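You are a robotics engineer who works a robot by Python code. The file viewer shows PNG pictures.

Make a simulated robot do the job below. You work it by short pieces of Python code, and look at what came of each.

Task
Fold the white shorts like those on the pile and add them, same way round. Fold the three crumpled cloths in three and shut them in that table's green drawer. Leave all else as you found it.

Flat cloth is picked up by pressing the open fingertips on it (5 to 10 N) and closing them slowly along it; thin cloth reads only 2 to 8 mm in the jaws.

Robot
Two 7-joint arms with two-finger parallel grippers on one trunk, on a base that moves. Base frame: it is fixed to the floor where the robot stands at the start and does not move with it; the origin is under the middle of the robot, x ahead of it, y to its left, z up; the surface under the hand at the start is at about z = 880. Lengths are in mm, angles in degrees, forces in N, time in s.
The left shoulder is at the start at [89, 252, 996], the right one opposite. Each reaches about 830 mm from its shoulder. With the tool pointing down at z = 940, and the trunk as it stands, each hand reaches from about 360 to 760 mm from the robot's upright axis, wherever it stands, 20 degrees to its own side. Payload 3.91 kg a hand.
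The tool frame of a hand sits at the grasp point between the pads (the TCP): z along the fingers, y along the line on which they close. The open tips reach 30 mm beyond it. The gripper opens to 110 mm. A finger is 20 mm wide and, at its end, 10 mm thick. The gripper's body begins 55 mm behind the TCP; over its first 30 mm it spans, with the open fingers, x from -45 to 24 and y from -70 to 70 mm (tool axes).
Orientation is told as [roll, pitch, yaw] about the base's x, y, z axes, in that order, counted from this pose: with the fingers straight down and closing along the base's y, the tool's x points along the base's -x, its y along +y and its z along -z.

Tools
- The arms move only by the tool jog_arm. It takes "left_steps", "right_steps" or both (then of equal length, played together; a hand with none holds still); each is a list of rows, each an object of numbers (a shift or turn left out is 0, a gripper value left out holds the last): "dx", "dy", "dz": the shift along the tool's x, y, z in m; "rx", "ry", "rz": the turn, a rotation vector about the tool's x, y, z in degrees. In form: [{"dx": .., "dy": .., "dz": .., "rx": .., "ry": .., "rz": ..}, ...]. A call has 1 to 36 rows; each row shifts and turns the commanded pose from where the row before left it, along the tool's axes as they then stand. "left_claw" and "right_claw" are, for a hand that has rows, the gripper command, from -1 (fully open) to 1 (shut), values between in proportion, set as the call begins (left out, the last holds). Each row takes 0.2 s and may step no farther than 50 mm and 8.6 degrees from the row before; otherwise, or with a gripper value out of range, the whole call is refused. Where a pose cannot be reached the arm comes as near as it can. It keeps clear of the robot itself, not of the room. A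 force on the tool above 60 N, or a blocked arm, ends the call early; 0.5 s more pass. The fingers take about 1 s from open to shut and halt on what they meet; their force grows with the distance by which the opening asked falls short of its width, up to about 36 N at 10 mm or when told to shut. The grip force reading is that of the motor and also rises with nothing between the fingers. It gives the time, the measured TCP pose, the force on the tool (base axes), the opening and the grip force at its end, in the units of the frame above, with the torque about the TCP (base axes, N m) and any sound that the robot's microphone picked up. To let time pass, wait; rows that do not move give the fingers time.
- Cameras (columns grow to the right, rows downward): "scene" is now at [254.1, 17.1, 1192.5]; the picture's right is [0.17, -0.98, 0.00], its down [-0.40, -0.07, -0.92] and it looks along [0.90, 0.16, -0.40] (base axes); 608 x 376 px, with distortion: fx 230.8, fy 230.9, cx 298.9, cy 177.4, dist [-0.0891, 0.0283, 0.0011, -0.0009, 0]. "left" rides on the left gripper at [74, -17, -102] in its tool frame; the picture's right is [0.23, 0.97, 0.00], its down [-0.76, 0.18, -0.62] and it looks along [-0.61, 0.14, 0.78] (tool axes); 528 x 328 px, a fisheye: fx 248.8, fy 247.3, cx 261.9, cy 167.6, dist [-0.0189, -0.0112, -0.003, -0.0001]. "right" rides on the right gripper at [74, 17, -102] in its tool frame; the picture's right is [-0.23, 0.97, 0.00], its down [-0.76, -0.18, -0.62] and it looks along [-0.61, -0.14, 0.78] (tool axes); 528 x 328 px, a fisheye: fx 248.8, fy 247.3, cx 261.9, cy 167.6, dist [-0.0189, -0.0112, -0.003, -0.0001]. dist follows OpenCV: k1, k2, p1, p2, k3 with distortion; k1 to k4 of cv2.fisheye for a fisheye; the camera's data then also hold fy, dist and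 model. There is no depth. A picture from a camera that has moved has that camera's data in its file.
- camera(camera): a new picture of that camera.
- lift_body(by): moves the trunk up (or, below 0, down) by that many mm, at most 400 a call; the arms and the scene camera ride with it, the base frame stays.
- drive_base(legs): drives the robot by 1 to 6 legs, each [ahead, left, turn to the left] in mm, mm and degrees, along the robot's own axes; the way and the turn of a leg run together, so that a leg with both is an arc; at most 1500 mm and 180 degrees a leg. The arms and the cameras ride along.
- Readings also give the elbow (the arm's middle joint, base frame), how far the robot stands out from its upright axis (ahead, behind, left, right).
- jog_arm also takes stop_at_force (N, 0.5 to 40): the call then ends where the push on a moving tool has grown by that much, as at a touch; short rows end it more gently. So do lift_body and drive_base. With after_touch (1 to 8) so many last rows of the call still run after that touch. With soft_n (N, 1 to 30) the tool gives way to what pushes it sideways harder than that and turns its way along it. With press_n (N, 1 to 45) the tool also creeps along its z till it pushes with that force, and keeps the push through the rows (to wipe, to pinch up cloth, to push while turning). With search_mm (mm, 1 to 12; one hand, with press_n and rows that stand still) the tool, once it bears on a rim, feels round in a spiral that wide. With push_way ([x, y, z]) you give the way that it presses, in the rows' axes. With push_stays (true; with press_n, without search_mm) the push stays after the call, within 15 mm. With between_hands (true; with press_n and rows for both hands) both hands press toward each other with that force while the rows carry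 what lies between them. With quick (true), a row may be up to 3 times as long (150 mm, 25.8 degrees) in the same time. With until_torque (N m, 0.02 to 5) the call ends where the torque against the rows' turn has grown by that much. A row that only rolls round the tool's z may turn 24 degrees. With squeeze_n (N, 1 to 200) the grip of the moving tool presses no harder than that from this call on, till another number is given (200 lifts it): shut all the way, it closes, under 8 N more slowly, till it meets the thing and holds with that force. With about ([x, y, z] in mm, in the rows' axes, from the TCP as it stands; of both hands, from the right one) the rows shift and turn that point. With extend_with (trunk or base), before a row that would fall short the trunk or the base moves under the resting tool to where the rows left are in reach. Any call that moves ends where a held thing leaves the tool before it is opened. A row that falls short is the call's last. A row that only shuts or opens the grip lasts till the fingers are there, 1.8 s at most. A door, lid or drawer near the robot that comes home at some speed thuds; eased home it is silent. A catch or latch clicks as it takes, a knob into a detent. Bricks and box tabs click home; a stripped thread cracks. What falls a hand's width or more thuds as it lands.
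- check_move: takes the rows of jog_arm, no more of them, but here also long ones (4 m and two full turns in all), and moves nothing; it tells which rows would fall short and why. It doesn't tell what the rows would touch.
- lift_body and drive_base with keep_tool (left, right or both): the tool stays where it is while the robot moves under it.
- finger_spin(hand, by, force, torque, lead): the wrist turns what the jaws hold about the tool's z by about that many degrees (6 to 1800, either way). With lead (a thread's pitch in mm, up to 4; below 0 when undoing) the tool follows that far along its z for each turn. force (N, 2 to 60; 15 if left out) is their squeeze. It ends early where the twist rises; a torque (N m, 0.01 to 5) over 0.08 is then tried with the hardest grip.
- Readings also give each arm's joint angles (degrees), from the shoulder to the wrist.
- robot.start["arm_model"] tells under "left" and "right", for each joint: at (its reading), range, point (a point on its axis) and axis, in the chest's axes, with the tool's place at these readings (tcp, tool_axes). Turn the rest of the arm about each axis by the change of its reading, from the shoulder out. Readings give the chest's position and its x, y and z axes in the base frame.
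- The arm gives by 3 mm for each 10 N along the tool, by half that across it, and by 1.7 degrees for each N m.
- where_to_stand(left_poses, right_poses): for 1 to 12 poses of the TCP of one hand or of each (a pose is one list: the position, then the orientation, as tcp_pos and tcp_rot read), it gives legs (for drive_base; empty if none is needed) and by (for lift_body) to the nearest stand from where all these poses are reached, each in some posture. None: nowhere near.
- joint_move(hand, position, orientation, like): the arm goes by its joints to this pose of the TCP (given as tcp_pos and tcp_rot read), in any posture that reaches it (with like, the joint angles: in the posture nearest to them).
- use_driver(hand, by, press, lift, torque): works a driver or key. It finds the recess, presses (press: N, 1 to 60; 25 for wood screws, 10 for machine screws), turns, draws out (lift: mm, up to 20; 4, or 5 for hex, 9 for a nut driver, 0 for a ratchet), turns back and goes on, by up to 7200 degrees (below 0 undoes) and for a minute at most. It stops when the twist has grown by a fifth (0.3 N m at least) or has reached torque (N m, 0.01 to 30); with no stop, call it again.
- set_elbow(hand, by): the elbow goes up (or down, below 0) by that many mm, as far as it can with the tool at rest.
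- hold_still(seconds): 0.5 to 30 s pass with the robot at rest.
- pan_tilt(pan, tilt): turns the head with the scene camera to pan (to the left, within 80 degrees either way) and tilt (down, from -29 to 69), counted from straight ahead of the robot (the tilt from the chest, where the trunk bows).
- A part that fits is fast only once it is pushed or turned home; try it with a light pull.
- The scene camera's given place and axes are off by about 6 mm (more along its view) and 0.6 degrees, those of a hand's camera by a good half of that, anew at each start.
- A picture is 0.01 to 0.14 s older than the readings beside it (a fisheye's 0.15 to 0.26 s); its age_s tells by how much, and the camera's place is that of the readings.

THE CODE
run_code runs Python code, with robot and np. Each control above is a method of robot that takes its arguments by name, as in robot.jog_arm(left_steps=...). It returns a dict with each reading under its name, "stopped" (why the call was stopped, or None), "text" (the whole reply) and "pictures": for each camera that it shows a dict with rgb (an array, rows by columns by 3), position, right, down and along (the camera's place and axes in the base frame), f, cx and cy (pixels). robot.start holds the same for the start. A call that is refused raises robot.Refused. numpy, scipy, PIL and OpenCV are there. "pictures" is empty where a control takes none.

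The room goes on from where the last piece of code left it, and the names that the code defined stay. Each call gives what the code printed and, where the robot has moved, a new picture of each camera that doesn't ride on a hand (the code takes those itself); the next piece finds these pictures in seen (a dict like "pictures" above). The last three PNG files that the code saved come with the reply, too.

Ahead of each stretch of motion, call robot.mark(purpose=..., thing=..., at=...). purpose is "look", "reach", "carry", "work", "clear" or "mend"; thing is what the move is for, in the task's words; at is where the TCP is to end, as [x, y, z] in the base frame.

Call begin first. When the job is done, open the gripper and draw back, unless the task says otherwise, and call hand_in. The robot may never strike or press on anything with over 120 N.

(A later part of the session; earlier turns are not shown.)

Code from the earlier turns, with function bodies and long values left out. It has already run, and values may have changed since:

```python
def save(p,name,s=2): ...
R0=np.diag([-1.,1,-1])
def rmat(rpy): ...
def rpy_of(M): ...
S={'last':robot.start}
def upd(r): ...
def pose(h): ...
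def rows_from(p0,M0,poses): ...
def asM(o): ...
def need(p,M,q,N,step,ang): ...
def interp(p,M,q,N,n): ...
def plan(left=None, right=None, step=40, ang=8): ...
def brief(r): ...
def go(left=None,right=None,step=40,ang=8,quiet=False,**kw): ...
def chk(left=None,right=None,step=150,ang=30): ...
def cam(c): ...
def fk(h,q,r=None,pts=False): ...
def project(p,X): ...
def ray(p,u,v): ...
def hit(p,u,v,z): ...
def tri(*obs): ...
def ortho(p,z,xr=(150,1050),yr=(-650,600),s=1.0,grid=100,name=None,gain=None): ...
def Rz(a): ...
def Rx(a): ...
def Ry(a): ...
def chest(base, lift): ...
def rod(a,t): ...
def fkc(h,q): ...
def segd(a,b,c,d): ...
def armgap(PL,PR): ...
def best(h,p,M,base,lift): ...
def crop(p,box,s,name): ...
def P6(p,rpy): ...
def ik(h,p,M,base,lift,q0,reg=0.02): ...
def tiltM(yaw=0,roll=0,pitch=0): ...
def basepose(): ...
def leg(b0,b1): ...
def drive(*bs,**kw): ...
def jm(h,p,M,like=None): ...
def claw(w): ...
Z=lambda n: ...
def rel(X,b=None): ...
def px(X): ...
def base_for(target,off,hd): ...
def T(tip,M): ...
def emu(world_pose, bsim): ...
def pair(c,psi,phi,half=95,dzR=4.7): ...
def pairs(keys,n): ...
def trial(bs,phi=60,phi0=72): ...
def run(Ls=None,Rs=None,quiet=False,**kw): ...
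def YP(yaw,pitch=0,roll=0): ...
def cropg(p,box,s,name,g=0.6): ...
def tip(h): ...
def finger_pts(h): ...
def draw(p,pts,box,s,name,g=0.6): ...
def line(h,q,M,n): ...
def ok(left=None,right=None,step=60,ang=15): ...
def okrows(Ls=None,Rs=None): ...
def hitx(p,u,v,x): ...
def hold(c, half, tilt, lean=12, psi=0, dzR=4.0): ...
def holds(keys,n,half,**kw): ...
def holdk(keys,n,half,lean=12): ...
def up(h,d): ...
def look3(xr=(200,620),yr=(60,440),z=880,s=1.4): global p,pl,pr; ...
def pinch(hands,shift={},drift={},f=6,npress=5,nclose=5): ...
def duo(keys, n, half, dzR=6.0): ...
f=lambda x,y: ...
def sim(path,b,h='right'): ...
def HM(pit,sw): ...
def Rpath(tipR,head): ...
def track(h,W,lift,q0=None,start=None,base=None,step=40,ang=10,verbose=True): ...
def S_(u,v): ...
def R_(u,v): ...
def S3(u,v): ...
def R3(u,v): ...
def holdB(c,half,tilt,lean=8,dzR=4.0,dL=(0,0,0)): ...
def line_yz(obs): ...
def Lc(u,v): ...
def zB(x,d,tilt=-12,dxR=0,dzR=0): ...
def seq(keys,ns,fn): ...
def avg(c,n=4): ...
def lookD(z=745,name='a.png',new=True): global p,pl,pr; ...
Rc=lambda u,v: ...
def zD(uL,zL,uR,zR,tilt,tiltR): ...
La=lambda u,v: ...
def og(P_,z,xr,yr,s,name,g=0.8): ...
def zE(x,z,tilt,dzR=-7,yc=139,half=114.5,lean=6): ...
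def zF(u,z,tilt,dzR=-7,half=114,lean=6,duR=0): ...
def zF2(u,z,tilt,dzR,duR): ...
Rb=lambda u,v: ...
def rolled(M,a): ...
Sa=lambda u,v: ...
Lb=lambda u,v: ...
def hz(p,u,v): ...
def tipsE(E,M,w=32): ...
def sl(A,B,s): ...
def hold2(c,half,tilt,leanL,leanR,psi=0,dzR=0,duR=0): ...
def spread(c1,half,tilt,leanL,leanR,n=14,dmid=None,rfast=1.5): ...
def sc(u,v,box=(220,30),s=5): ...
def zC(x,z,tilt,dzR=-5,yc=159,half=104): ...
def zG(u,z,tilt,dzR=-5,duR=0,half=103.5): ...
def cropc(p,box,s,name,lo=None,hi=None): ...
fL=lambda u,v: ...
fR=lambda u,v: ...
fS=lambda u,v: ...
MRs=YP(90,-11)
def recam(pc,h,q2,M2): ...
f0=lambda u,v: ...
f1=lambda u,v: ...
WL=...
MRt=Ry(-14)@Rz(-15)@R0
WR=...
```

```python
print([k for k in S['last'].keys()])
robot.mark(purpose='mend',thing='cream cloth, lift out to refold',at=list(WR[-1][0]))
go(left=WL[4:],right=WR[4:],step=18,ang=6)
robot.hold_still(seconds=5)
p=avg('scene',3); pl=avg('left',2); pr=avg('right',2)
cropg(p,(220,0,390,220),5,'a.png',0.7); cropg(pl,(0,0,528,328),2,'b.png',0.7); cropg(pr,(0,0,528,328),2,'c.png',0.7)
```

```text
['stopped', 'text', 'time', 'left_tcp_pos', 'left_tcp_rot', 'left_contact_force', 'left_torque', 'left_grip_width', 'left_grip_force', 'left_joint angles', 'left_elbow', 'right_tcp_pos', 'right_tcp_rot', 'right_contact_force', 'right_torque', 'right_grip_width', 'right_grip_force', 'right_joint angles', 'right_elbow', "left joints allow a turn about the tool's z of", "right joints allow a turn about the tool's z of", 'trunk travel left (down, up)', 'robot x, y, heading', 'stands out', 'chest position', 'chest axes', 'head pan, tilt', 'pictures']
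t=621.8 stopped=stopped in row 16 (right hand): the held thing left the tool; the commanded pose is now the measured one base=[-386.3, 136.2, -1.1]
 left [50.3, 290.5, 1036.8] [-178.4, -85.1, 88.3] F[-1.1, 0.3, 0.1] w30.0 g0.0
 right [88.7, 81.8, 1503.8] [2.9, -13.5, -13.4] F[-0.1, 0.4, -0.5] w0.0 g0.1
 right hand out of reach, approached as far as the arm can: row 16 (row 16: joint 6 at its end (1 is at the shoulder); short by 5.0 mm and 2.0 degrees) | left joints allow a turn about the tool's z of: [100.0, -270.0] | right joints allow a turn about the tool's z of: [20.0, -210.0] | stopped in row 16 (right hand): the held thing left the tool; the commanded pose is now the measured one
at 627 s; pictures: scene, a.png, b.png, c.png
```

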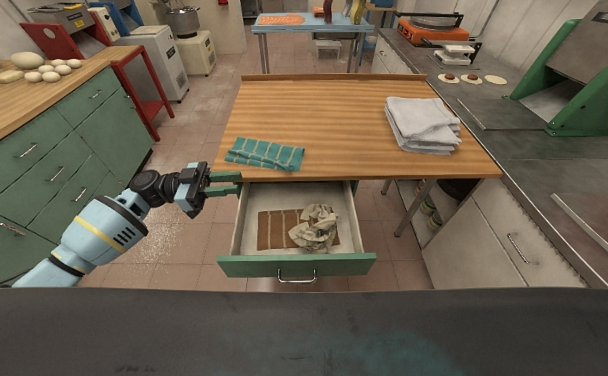

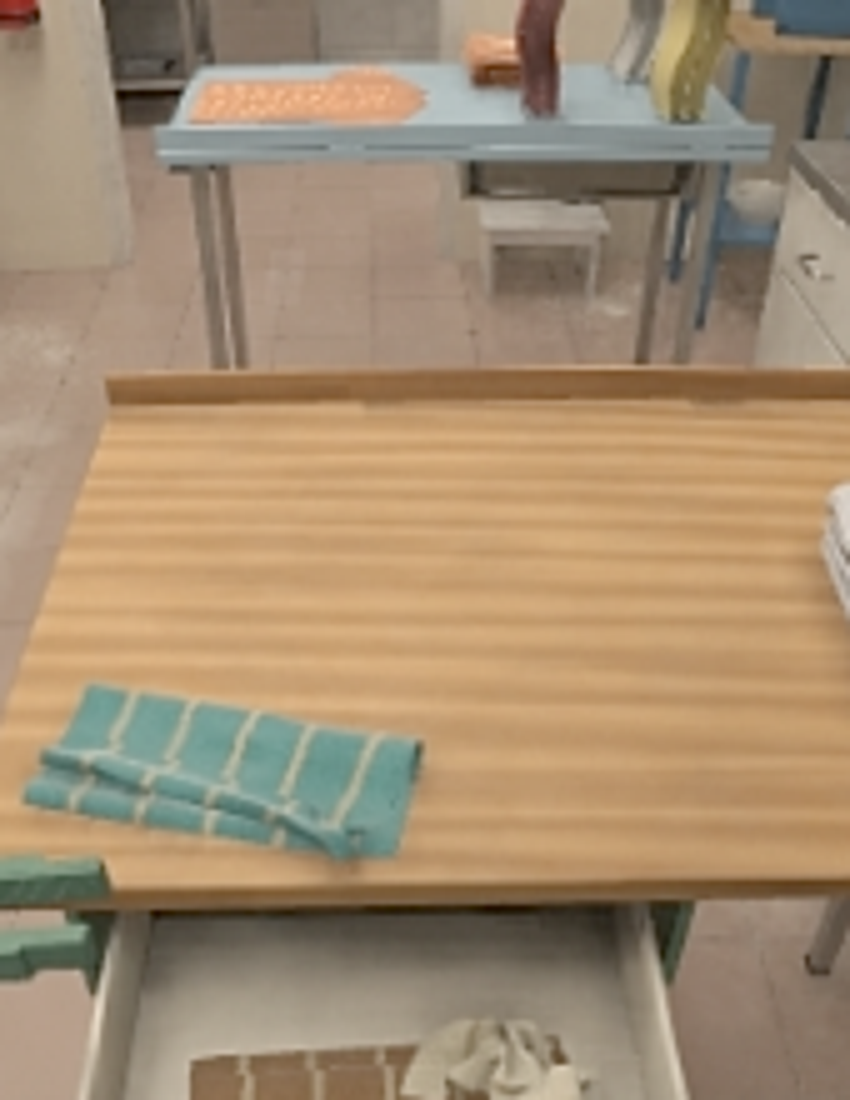

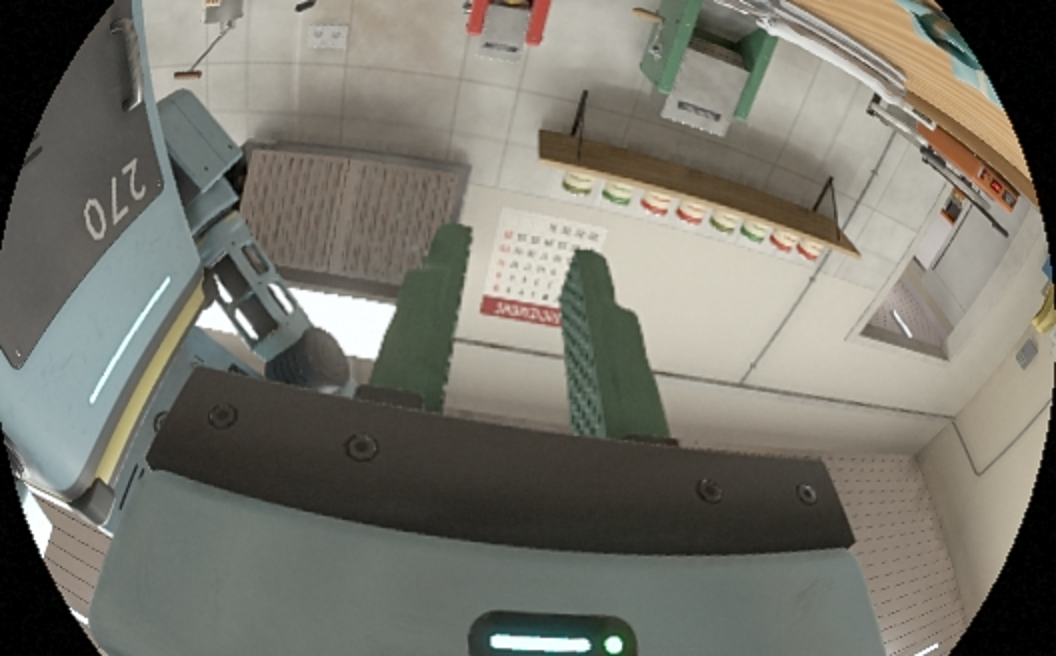

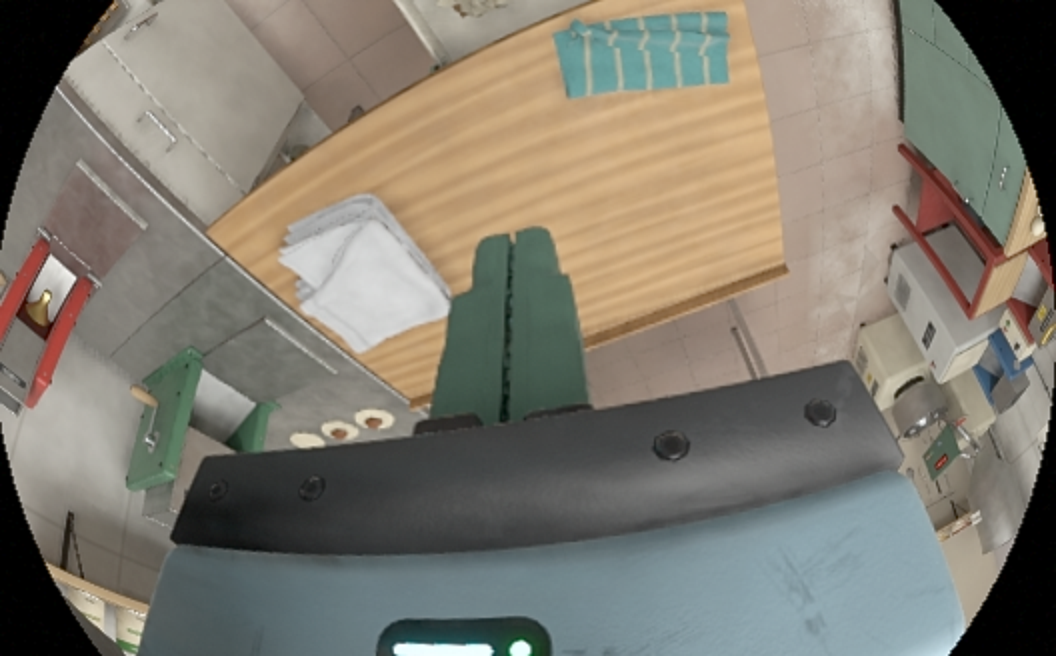

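```python
p=avg('scene',5); cropc(p,(245,190,355,265),10,'a.png')
WR=[T((90,60,1250),Ry(-8)@YP(50,-5)),T((75,35,1000),YP(90,-5)),T((70,25,905),YP(90,-8))]
WL=[T((55,255,1020),YP(-90,-70)),T((65,220,970),YP(-90,-35)),T((70,185,915),YP(-90,-18))]
if ok(left=WL,right=WR):
    robot.mark(purpose='mend',thing='cream cloth, fallen in the drawer',at=list(WR[-1][0]))
    go(left=WL,right=WR,step=45,right_claw=claw(30))
    pl=avg('left',3); pr=avg('right',3)
    cropc(pl,(130,0,400,220),4,'b.png'); cropc(pr,(130,0,400,220),4,'c.png')
```

```text
t=631.0 stopped=None base=[-386.3, 136.2, -1.1]
 left [70.8, 194.3, 944.8] [0.1, -18.0, -90.1] F[-0.2, 0.5, -0.1] w30.0 g0.1
 right [69.9, 19.9, 935.0] [-0.2, -7.9, 90.1] F[-0.1, 0.6, 0.1] w30.0 g0.1
 left joints allow a turn about the tool's z of: [140.0, -230.0] | right joints allow a turn about the tool's z of: [200.0, -140.0]
at 631 s; pictures: scene, a.png, b.png, c.png
```

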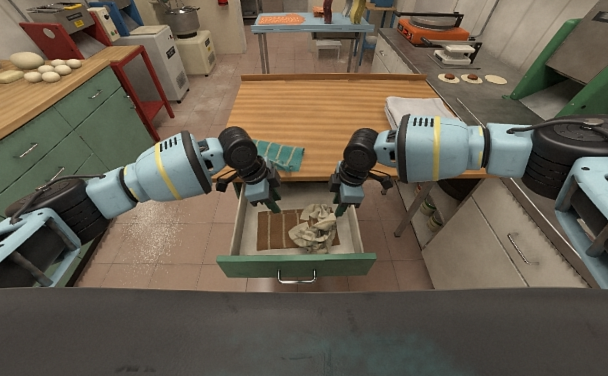

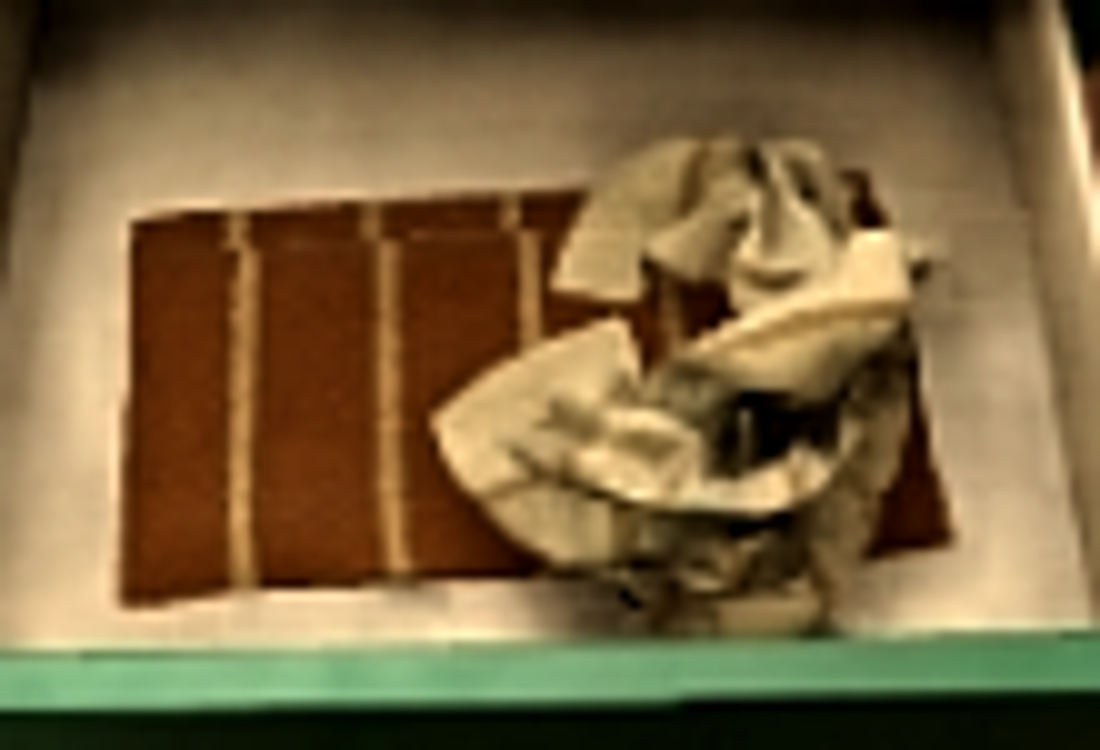

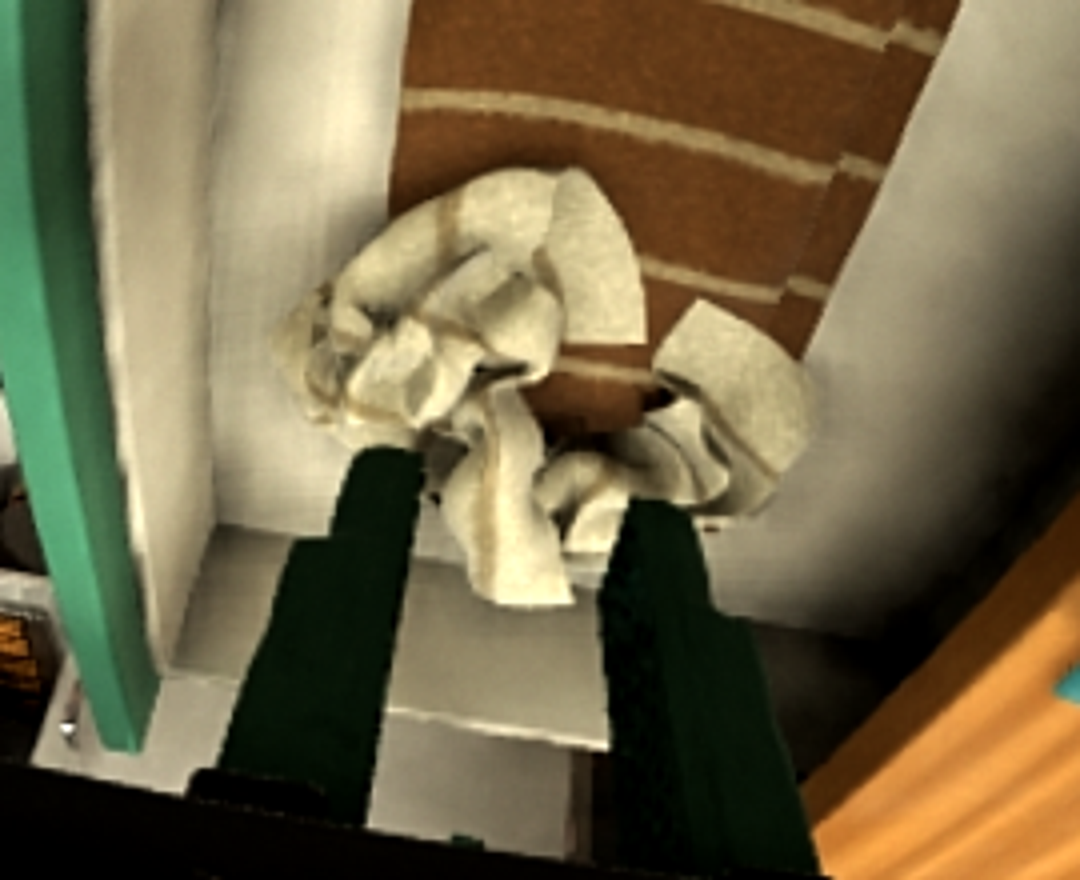

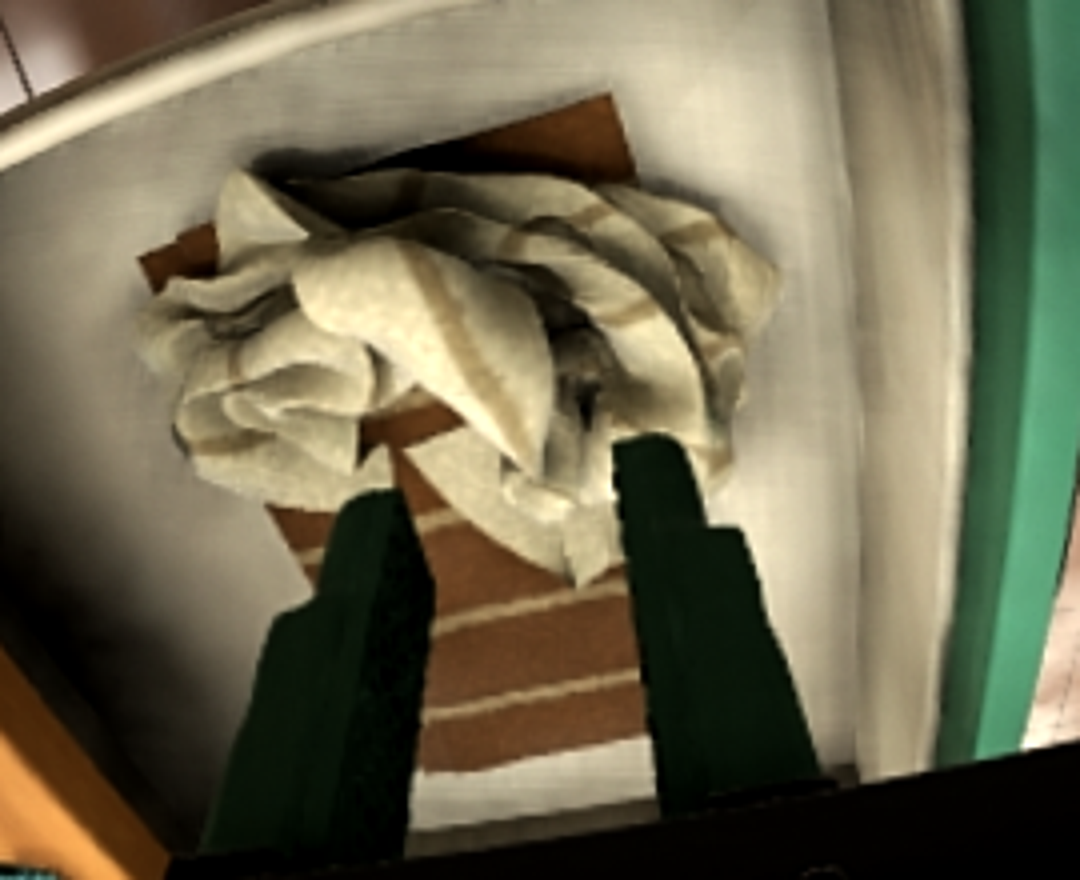

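```python
fL=lambda u,v:(pl,*sc(u,v,(130,0),4)); fR=lambda u,v:(pr,*sc(u,v,(130,0),4)); fS=lambda u,v:(p,*sc(u,v,(245,190),10))
for nm,o in [('c2',(fL(645,342),fR(405,450),fS(625,320))),('c3',(fL(698,300),fR(390,445),fS(555,290))),('c2b',(fL(575,168),fR(578,586),fS(432,422))),
 ('top a',(fL(573,602),fR(293,280))),('top a2',(fL(573,602),fR(305,255))),('top a3',(fL(573,602),fR(325,330))),('top b',(fL(488,598),fR(405,248))),('top aS',(fL(573,602),fS(855,230))),('top aS2',(fL(573,602),fS(895,230))),('top bS',(fL(488,598),fS(910,305))),('stripe end',(fL(490,395),fR(535,470))),('c4',(fR(237,168),fS(940,258)))]:
    X,e=tri(*o); print(nm,X.round(),e)
cropg(pl,(200,60,330,170),8,'b.png',0.9); cropg(pr,(170,30,300,140),8,'c.png',0.9)
```

```text
c2 [123. 101. 749.] [np.float64(5.9), np.float64(3.6), np.float64(2.9)]
c3 [139. 116. 732.] [np.float64(5.4), np.float64(6.5), np.float64(10.4)]
c2b [ 80. 165. 759.] [np.float64(3.3), np.float64(1.6), np.float64(2.4)]
top a [121.  15. 795.] [np.float64(4.7), np.float64(4.7)]
top a2 [120.  11. 791.] [np.float64(2.2), np.float64(2.2)]
top a3 [117.  27. 805.] [np.float64(3.1), np.float64(3.1)]
top b [ 91.  14. 799.] [np.float64(5.1), np.float64(5.1)]
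top aS [117.  28. 808.] [np.float64(4.2), np.float64(4.2)]
top aS2 [121.  14. 798.] [np.float64(5.8), np.float64(5.8)]
top bS [ 90.  14. 803.] [np.float64(5.8), np.float64(5.8)]
stripe end [ 76.  96. 785.] [np.float64(6.5), np.float64(6.5)]
c4 [141. -10. 759.] [np.float64(0.2), np.float64(0.2)]
at 631 s; pictures: b.png, c.png
```

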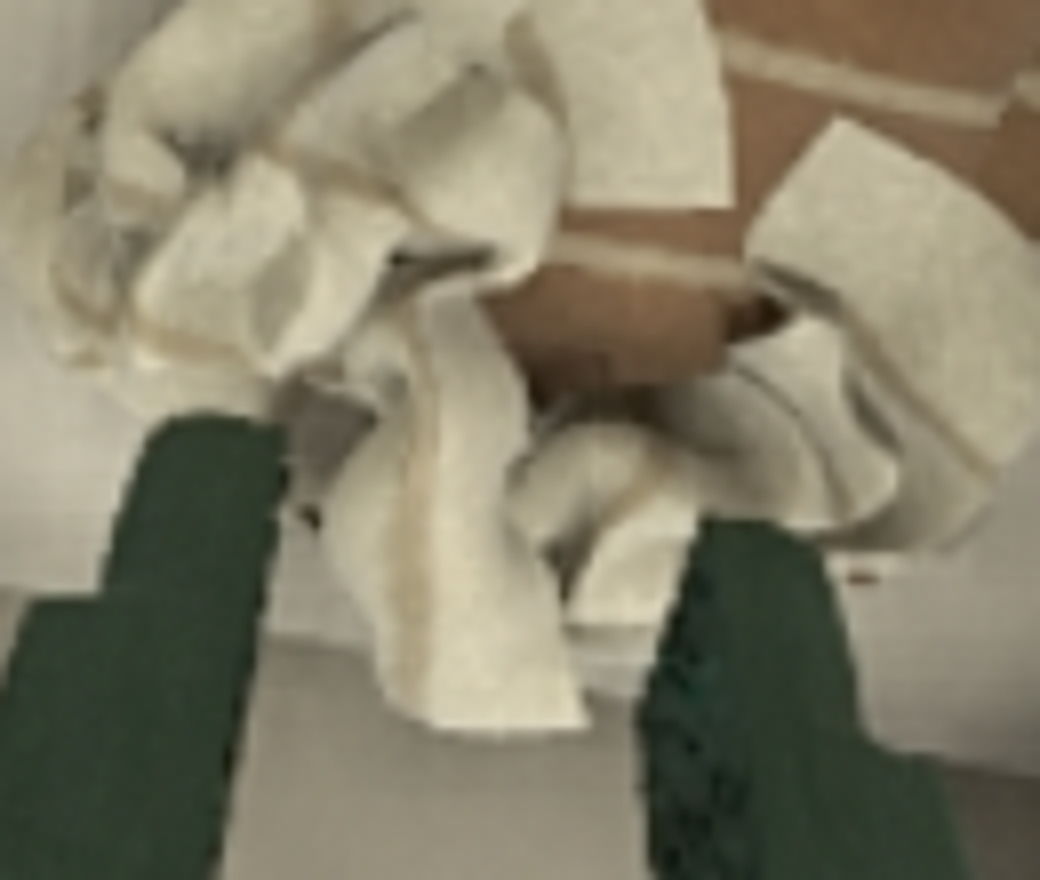

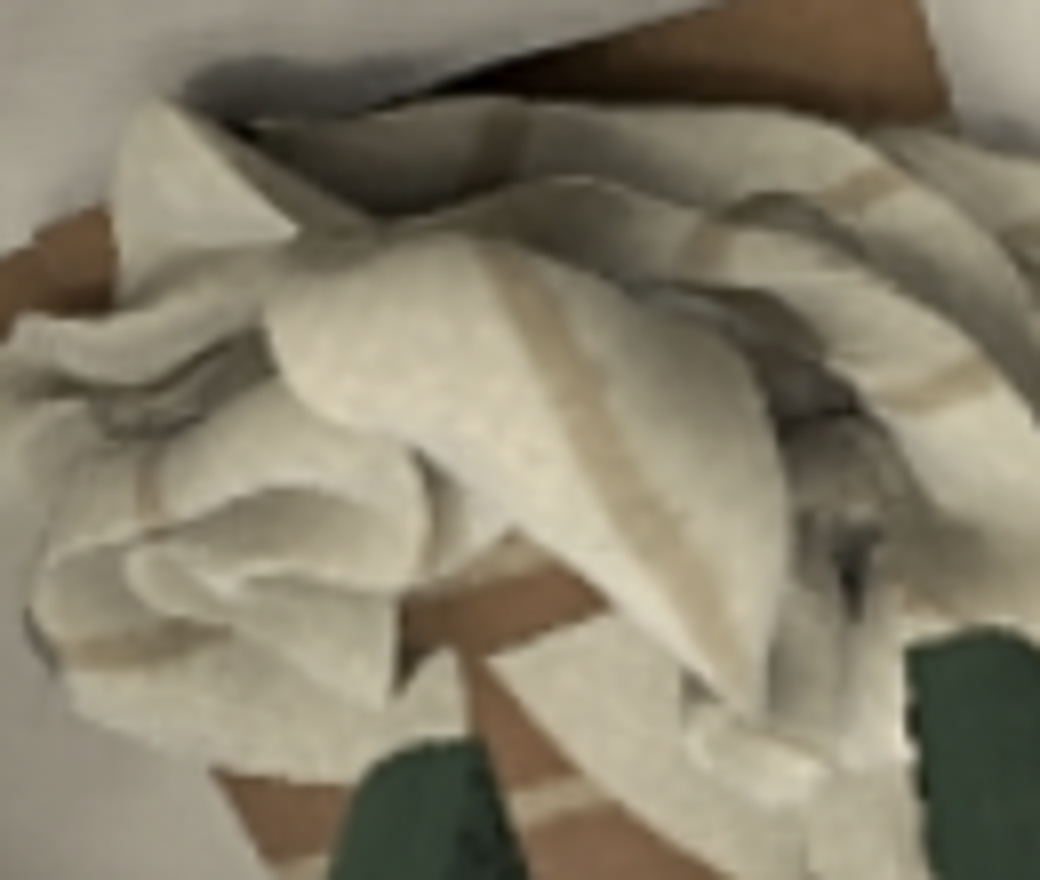

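```python
MRs=YP(90,-8)
WR=[T((100,27,840),MRs),T((101,28,784),MRs)]
if ok(right=WR):
    robot.mark(purpose='mend',thing='cream cloth, fallen in the drawer',at=list(WR[-1][0]))
    go(right=WR,step=15,right_claw=claw(56),quiet=True)
    pr=avg('right',2); cropg(pr,(130,0,400,220),4,'b.png',0.8)
    r=upd(robot.jog_arm(right_steps=Z(3),right_claw=1,squeeze_n=20)); brief(r)
    pr=avg('right',2); cropg(pr,(130,0,400,220),4,'c.png',0.8); pl=avg('left',2); cropg(pl,(130,0,400,220),4,'a.png',0.8)
```

```text
t=636.1 stopped=None base=[-386.3, 136.2, -1.1]
 left [70.0, 194.7, 944.6] [0.1, -18.1, -90.1] F[-0.3, 0.3, 0.2] w30.0 g0.1
 right [100.3, 24.2, 814.0] [0.3, -8.0, 90.0] F[-0.3, 0.4, -0.2] w12.0 g18.0
 right joints allow a turn about the tool's z of: [210.0, -130.0]
at 636 s; pictures: scene, b.png, c.png, a.png
```

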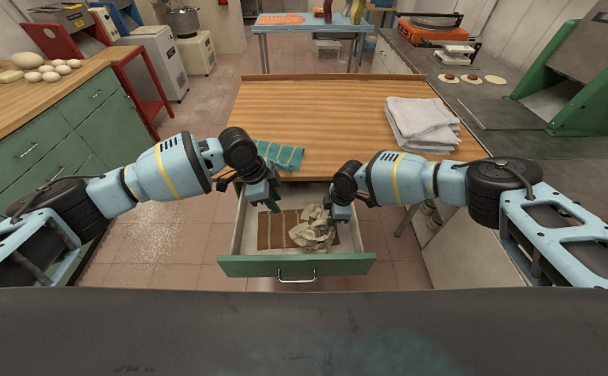

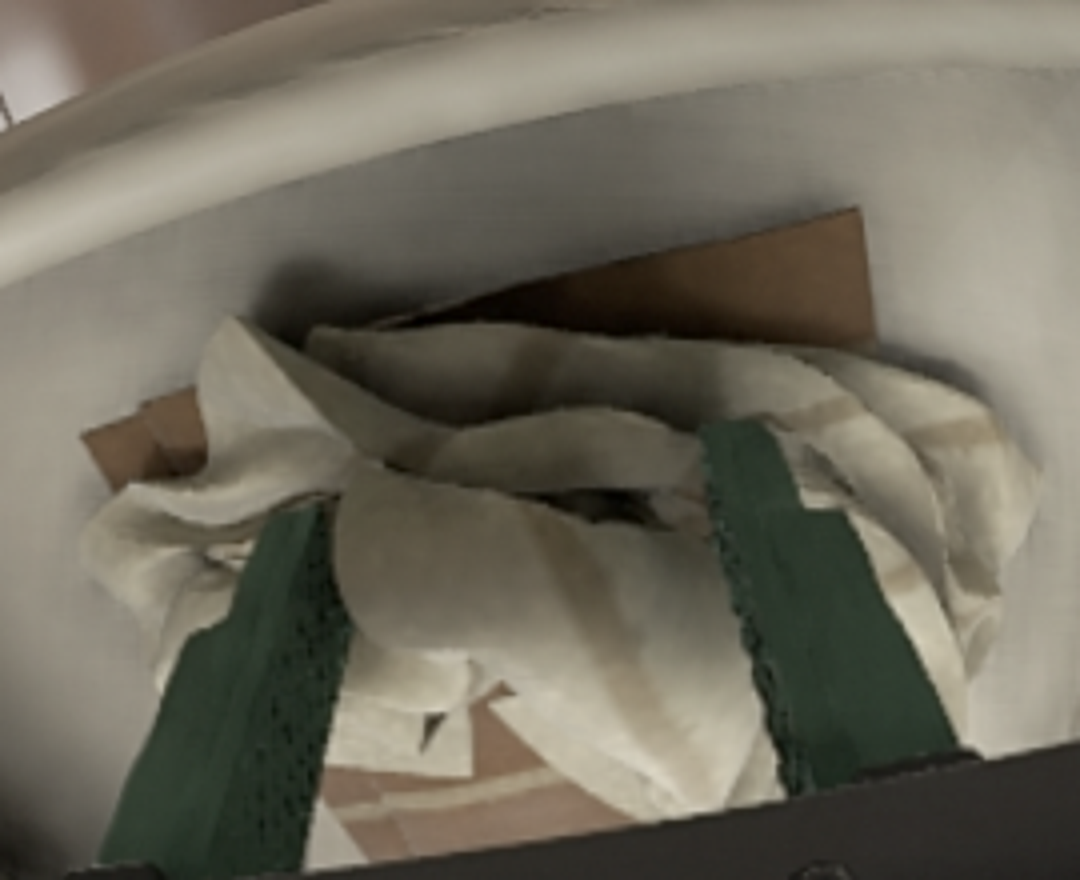

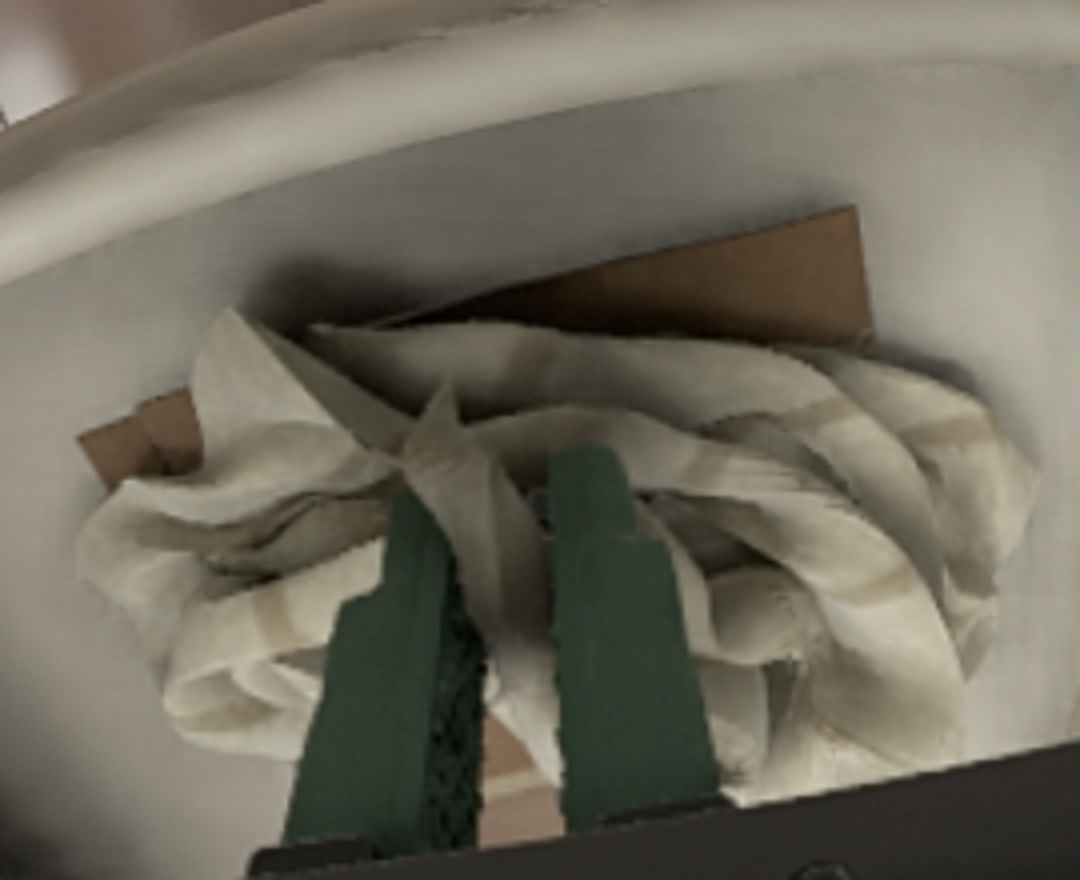

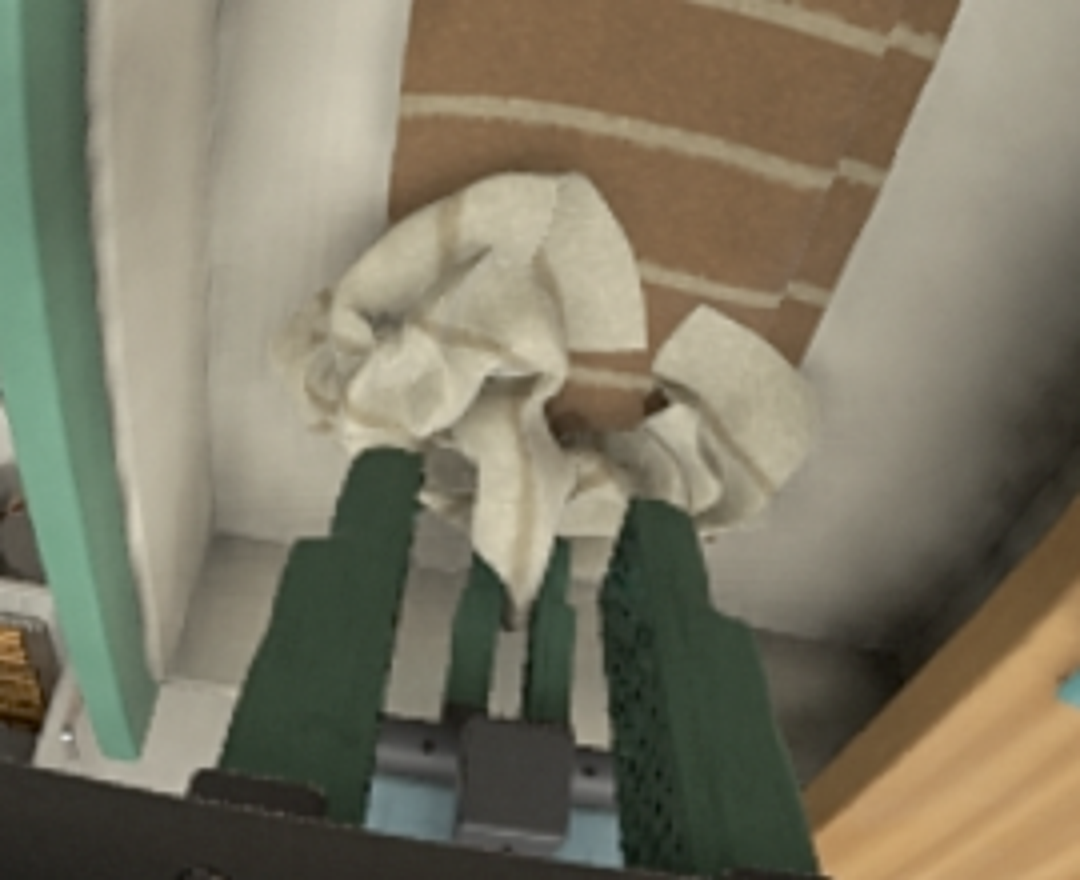

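```python
r=upd(robot.jog_arm(right_steps=Z(4),right_claw=1,squeeze_n=200)); brief(r)
pr=avg('right',2); cropg(pr,(130,0,400,220),4,'c.png',0.8); pl=avg('left',2); cropg(pl,(130,0,400,220),4,'a.png',0.8)
```

```text
t=637.0 stopped=None base=[-386.3, 136.2, -1.1]
 left [70.0, 194.7, 944.6] [0.1, -18.1, -90.1] F[-0.3, 0.4, 0.2] w30.0 g0.0
 right [100.3, 24.2, 814.1] [0.3, -8.0, 90.0] F[-0.2, 0.3, -0.2] w3.8 g35.6
 right joints allow a turn about the tool's z of: [210.0, -130.0]
at 637 s; pictures: scene, c.png, a.png
```

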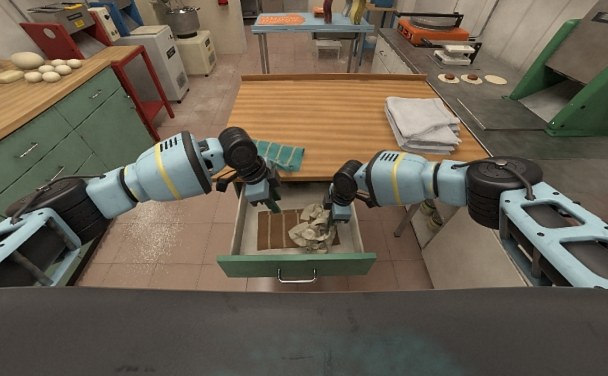

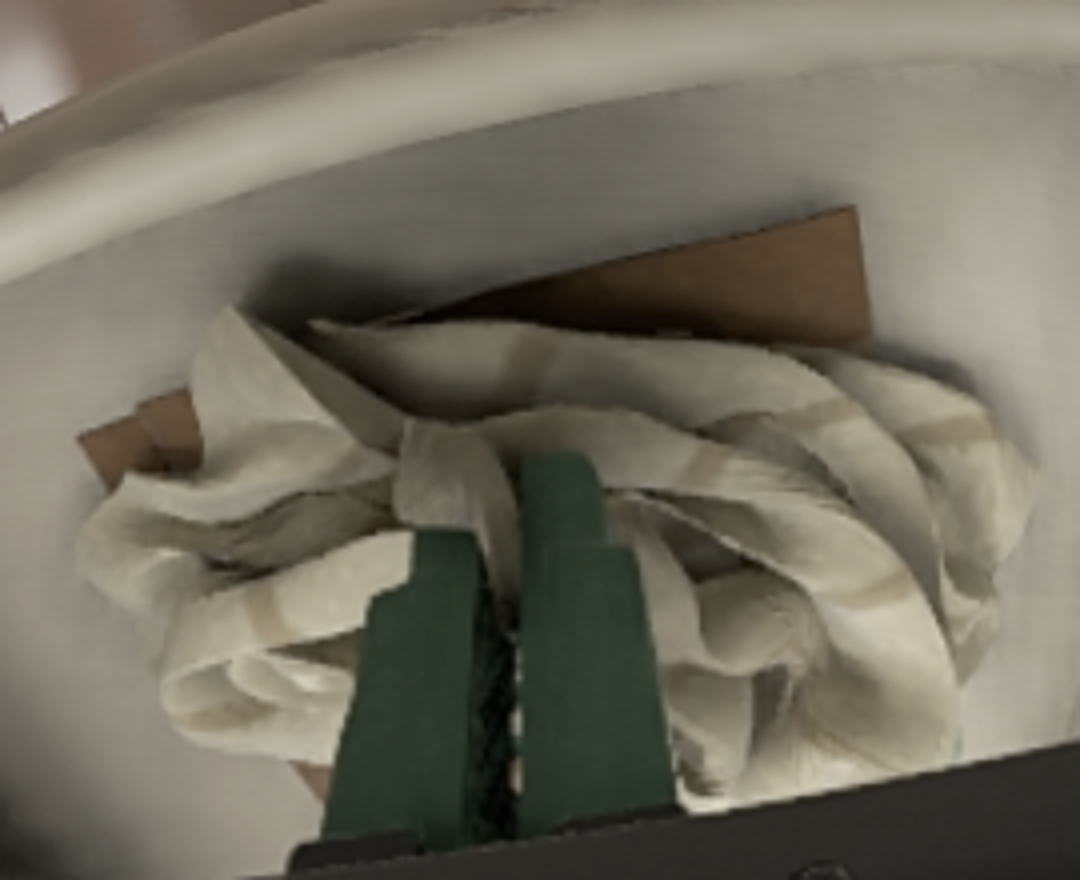

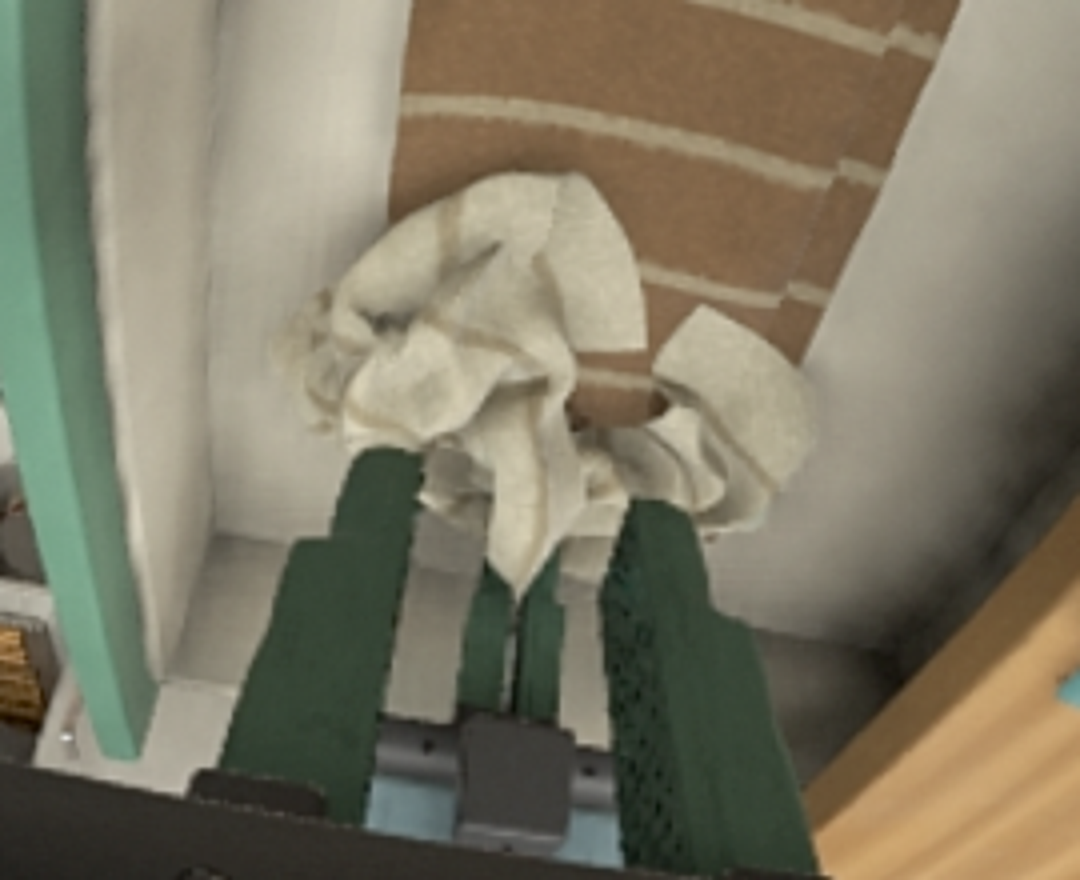

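```python
WR=[T((100,45,900),YP(90,-6)),T((100,70,1100),Ry(-6)@YP(90,-2)),T((100,80,1260),Ry(-12)@YP(88,0)),T((105,80,1420),Ry(-14)@YP(85,0))]
WL=[T((65,230,950),YP(-90,-30)),T((58,265,1000),YP(-90,-55)),T((55,270,1020),YP(-90,-80)),T((50,260,1020),YP(-90,-95))]
if ok(left=WL,right=WR):
    robot.mark(purpose='mend',thing='cream cloth, lift to refold',at=list(WR[-1][0]))
    r=go(left=WL,right=WR,step=28)
    robot.hold_still(seconds=4)
    p=avg('scene',3); pl=avg('left',2); pr=avg('right',2)
    cropg(p,(220,0,390,260),4,'a.png',0.7); cropg(pl,(0,0,528,328),2,'b.png',0.7); cropg(pr,(0,0,528,328),2,'c.png',0.7)
```

```text
t=642.6 stopped=None base=[-386.3, 136.2, -1.1]
 left [50.2, 288.8, 1016.8] [-178.6, -85.3, 88.8] F[-0.8, 0.4, 0.1] w30.0 g0.1
 right [96.5, 79.2, 1448.9] [-14.1, -1.1, 84.9] F[-0.2, 0.3, -0.7] w3.8 g35.8
 left joints allow a turn about the tool's z of: [90.0, -280.0] | right joints allow a turn about the tool's z of: [220.0, -130.0]
at 647 s; pictures: scene, a.png, b.png, c.png
```

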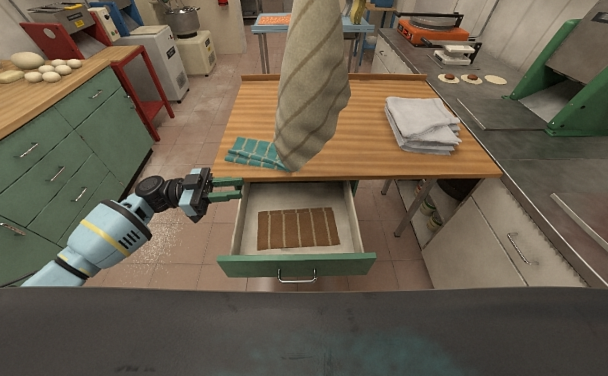

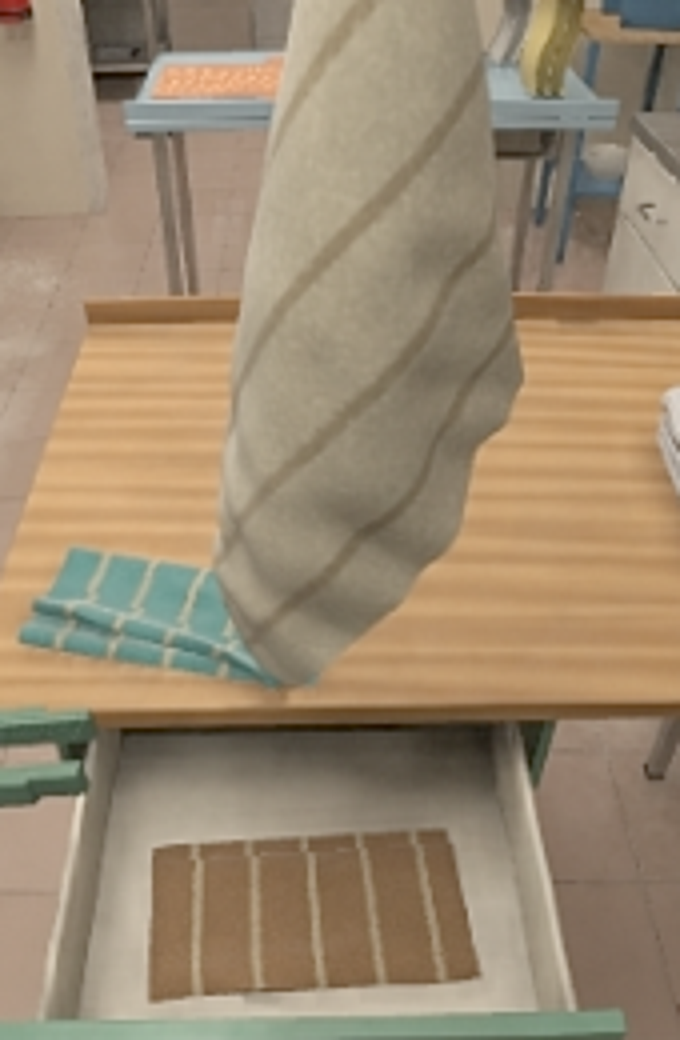

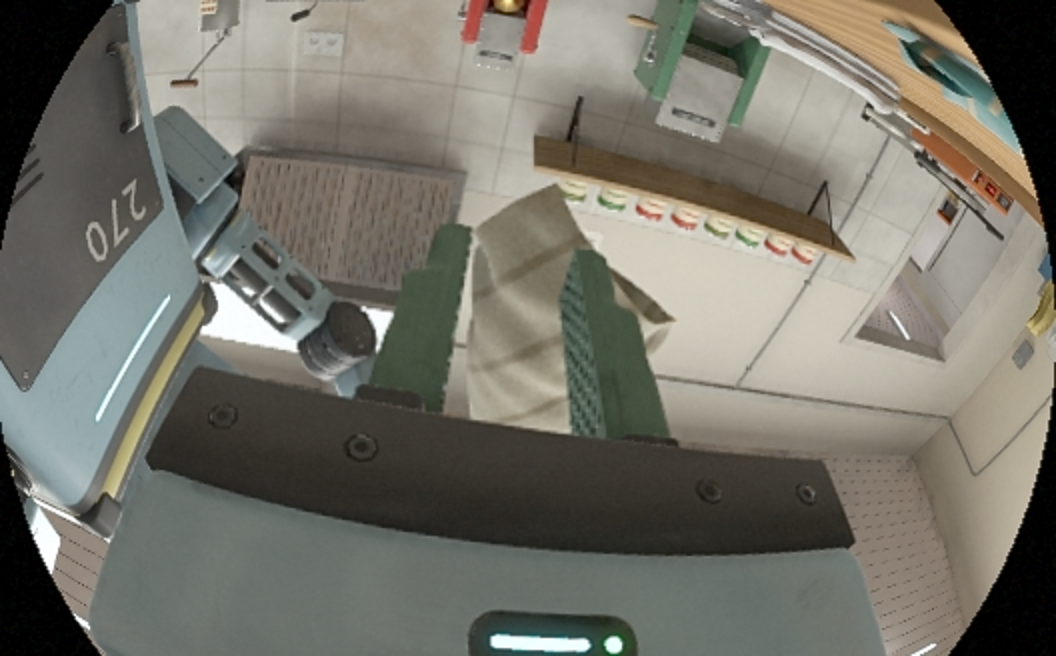

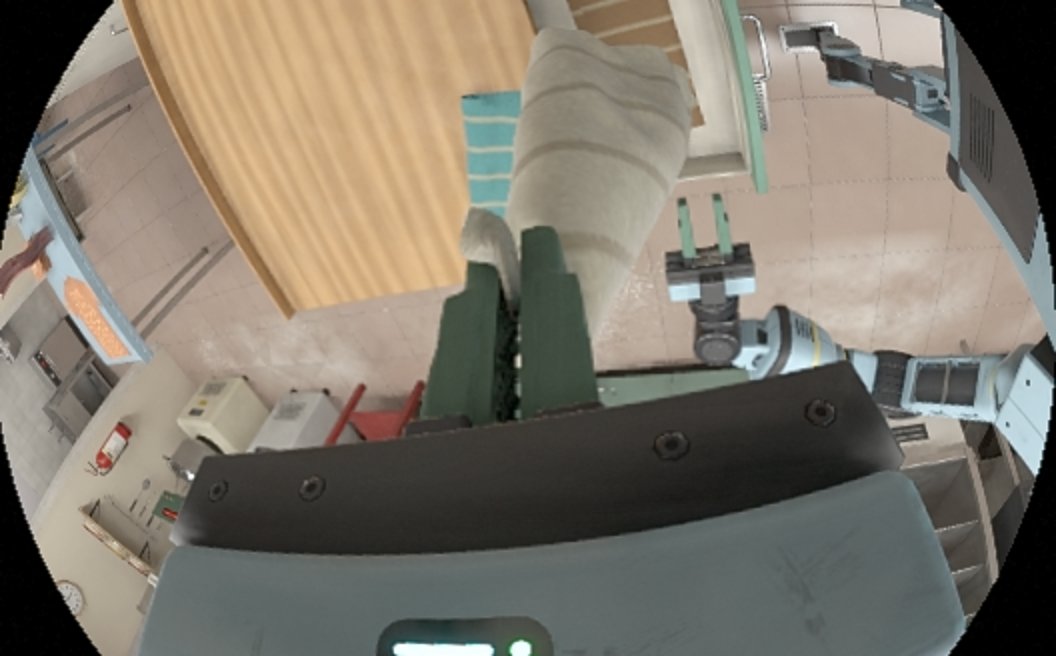

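```python
pl_a=pl; p_a=p
robot.hold_still(seconds=4)
p=avg('scene',3); pl=avg('left',3)
cropg(p,(260,70,370,190),8,'a.png',0.7); cropg(pl,(215,70,355,220),7,'b.png',0.8)
fL2=lambda u,v:(pl_a,u/2,v/2)
print(tri(fL2(476,232),(p_a,*sc(295,685,(220,0),4))))
print(tri(fL2(475,297),(p_a,*sc(252,640,(220,0),4))))
print(tri(fL2(472,375),(p_a,*sc(225,545,(220,0),4))))
for uv in [(557,185),(585,245),(672,322)]:
    print(uv,[(pl_a['position']+ray(pl_a,uv[0]/2,uv[1]/2)*(y-pl_a['position'][1])/ray(pl_a,uv[0]/2,uv[1]/2)[1]).round() for y in (160,140,120,100,80)])
```

```text
(array([  37.47529639,  138.67833904, 1088.79061157]), [np.float64(2.0), np.float64(2.0)])
(array([  42.93879185,  159.98346903, 1117.93136448]), [np.float64(0.2), np.float64(0.2)])
(array([  50.37793024,  170.58642786, 1171.82724901]), [np.float64(1.1), np.float64(1.1)])
(557, 185) [array([  70.,  160., 1037.]), array([  73.,  140., 1046.]), array([  77.,  120., 1055.]), array([  80.,  100., 1064.]), array([  83.,   80., 1073.])]
(585, 245) [array([  94.,  160., 1068.]), array([  99.,  140., 1080.]), array([ 105.,  120., 1092.]), array([ 110.,  100., 1104.]), array([ 116.,   80., 1115.])]
(672, 322) [array([ 164.,  160., 1108.]), array([ 175.,  140., 1123.]), array([ 187.,  120., 1138.]), array([ 199.,  100., 1154.]), array([ 210.,   80., 1169.])]
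at 651 s; pictures: scene, a.png, b.png
```

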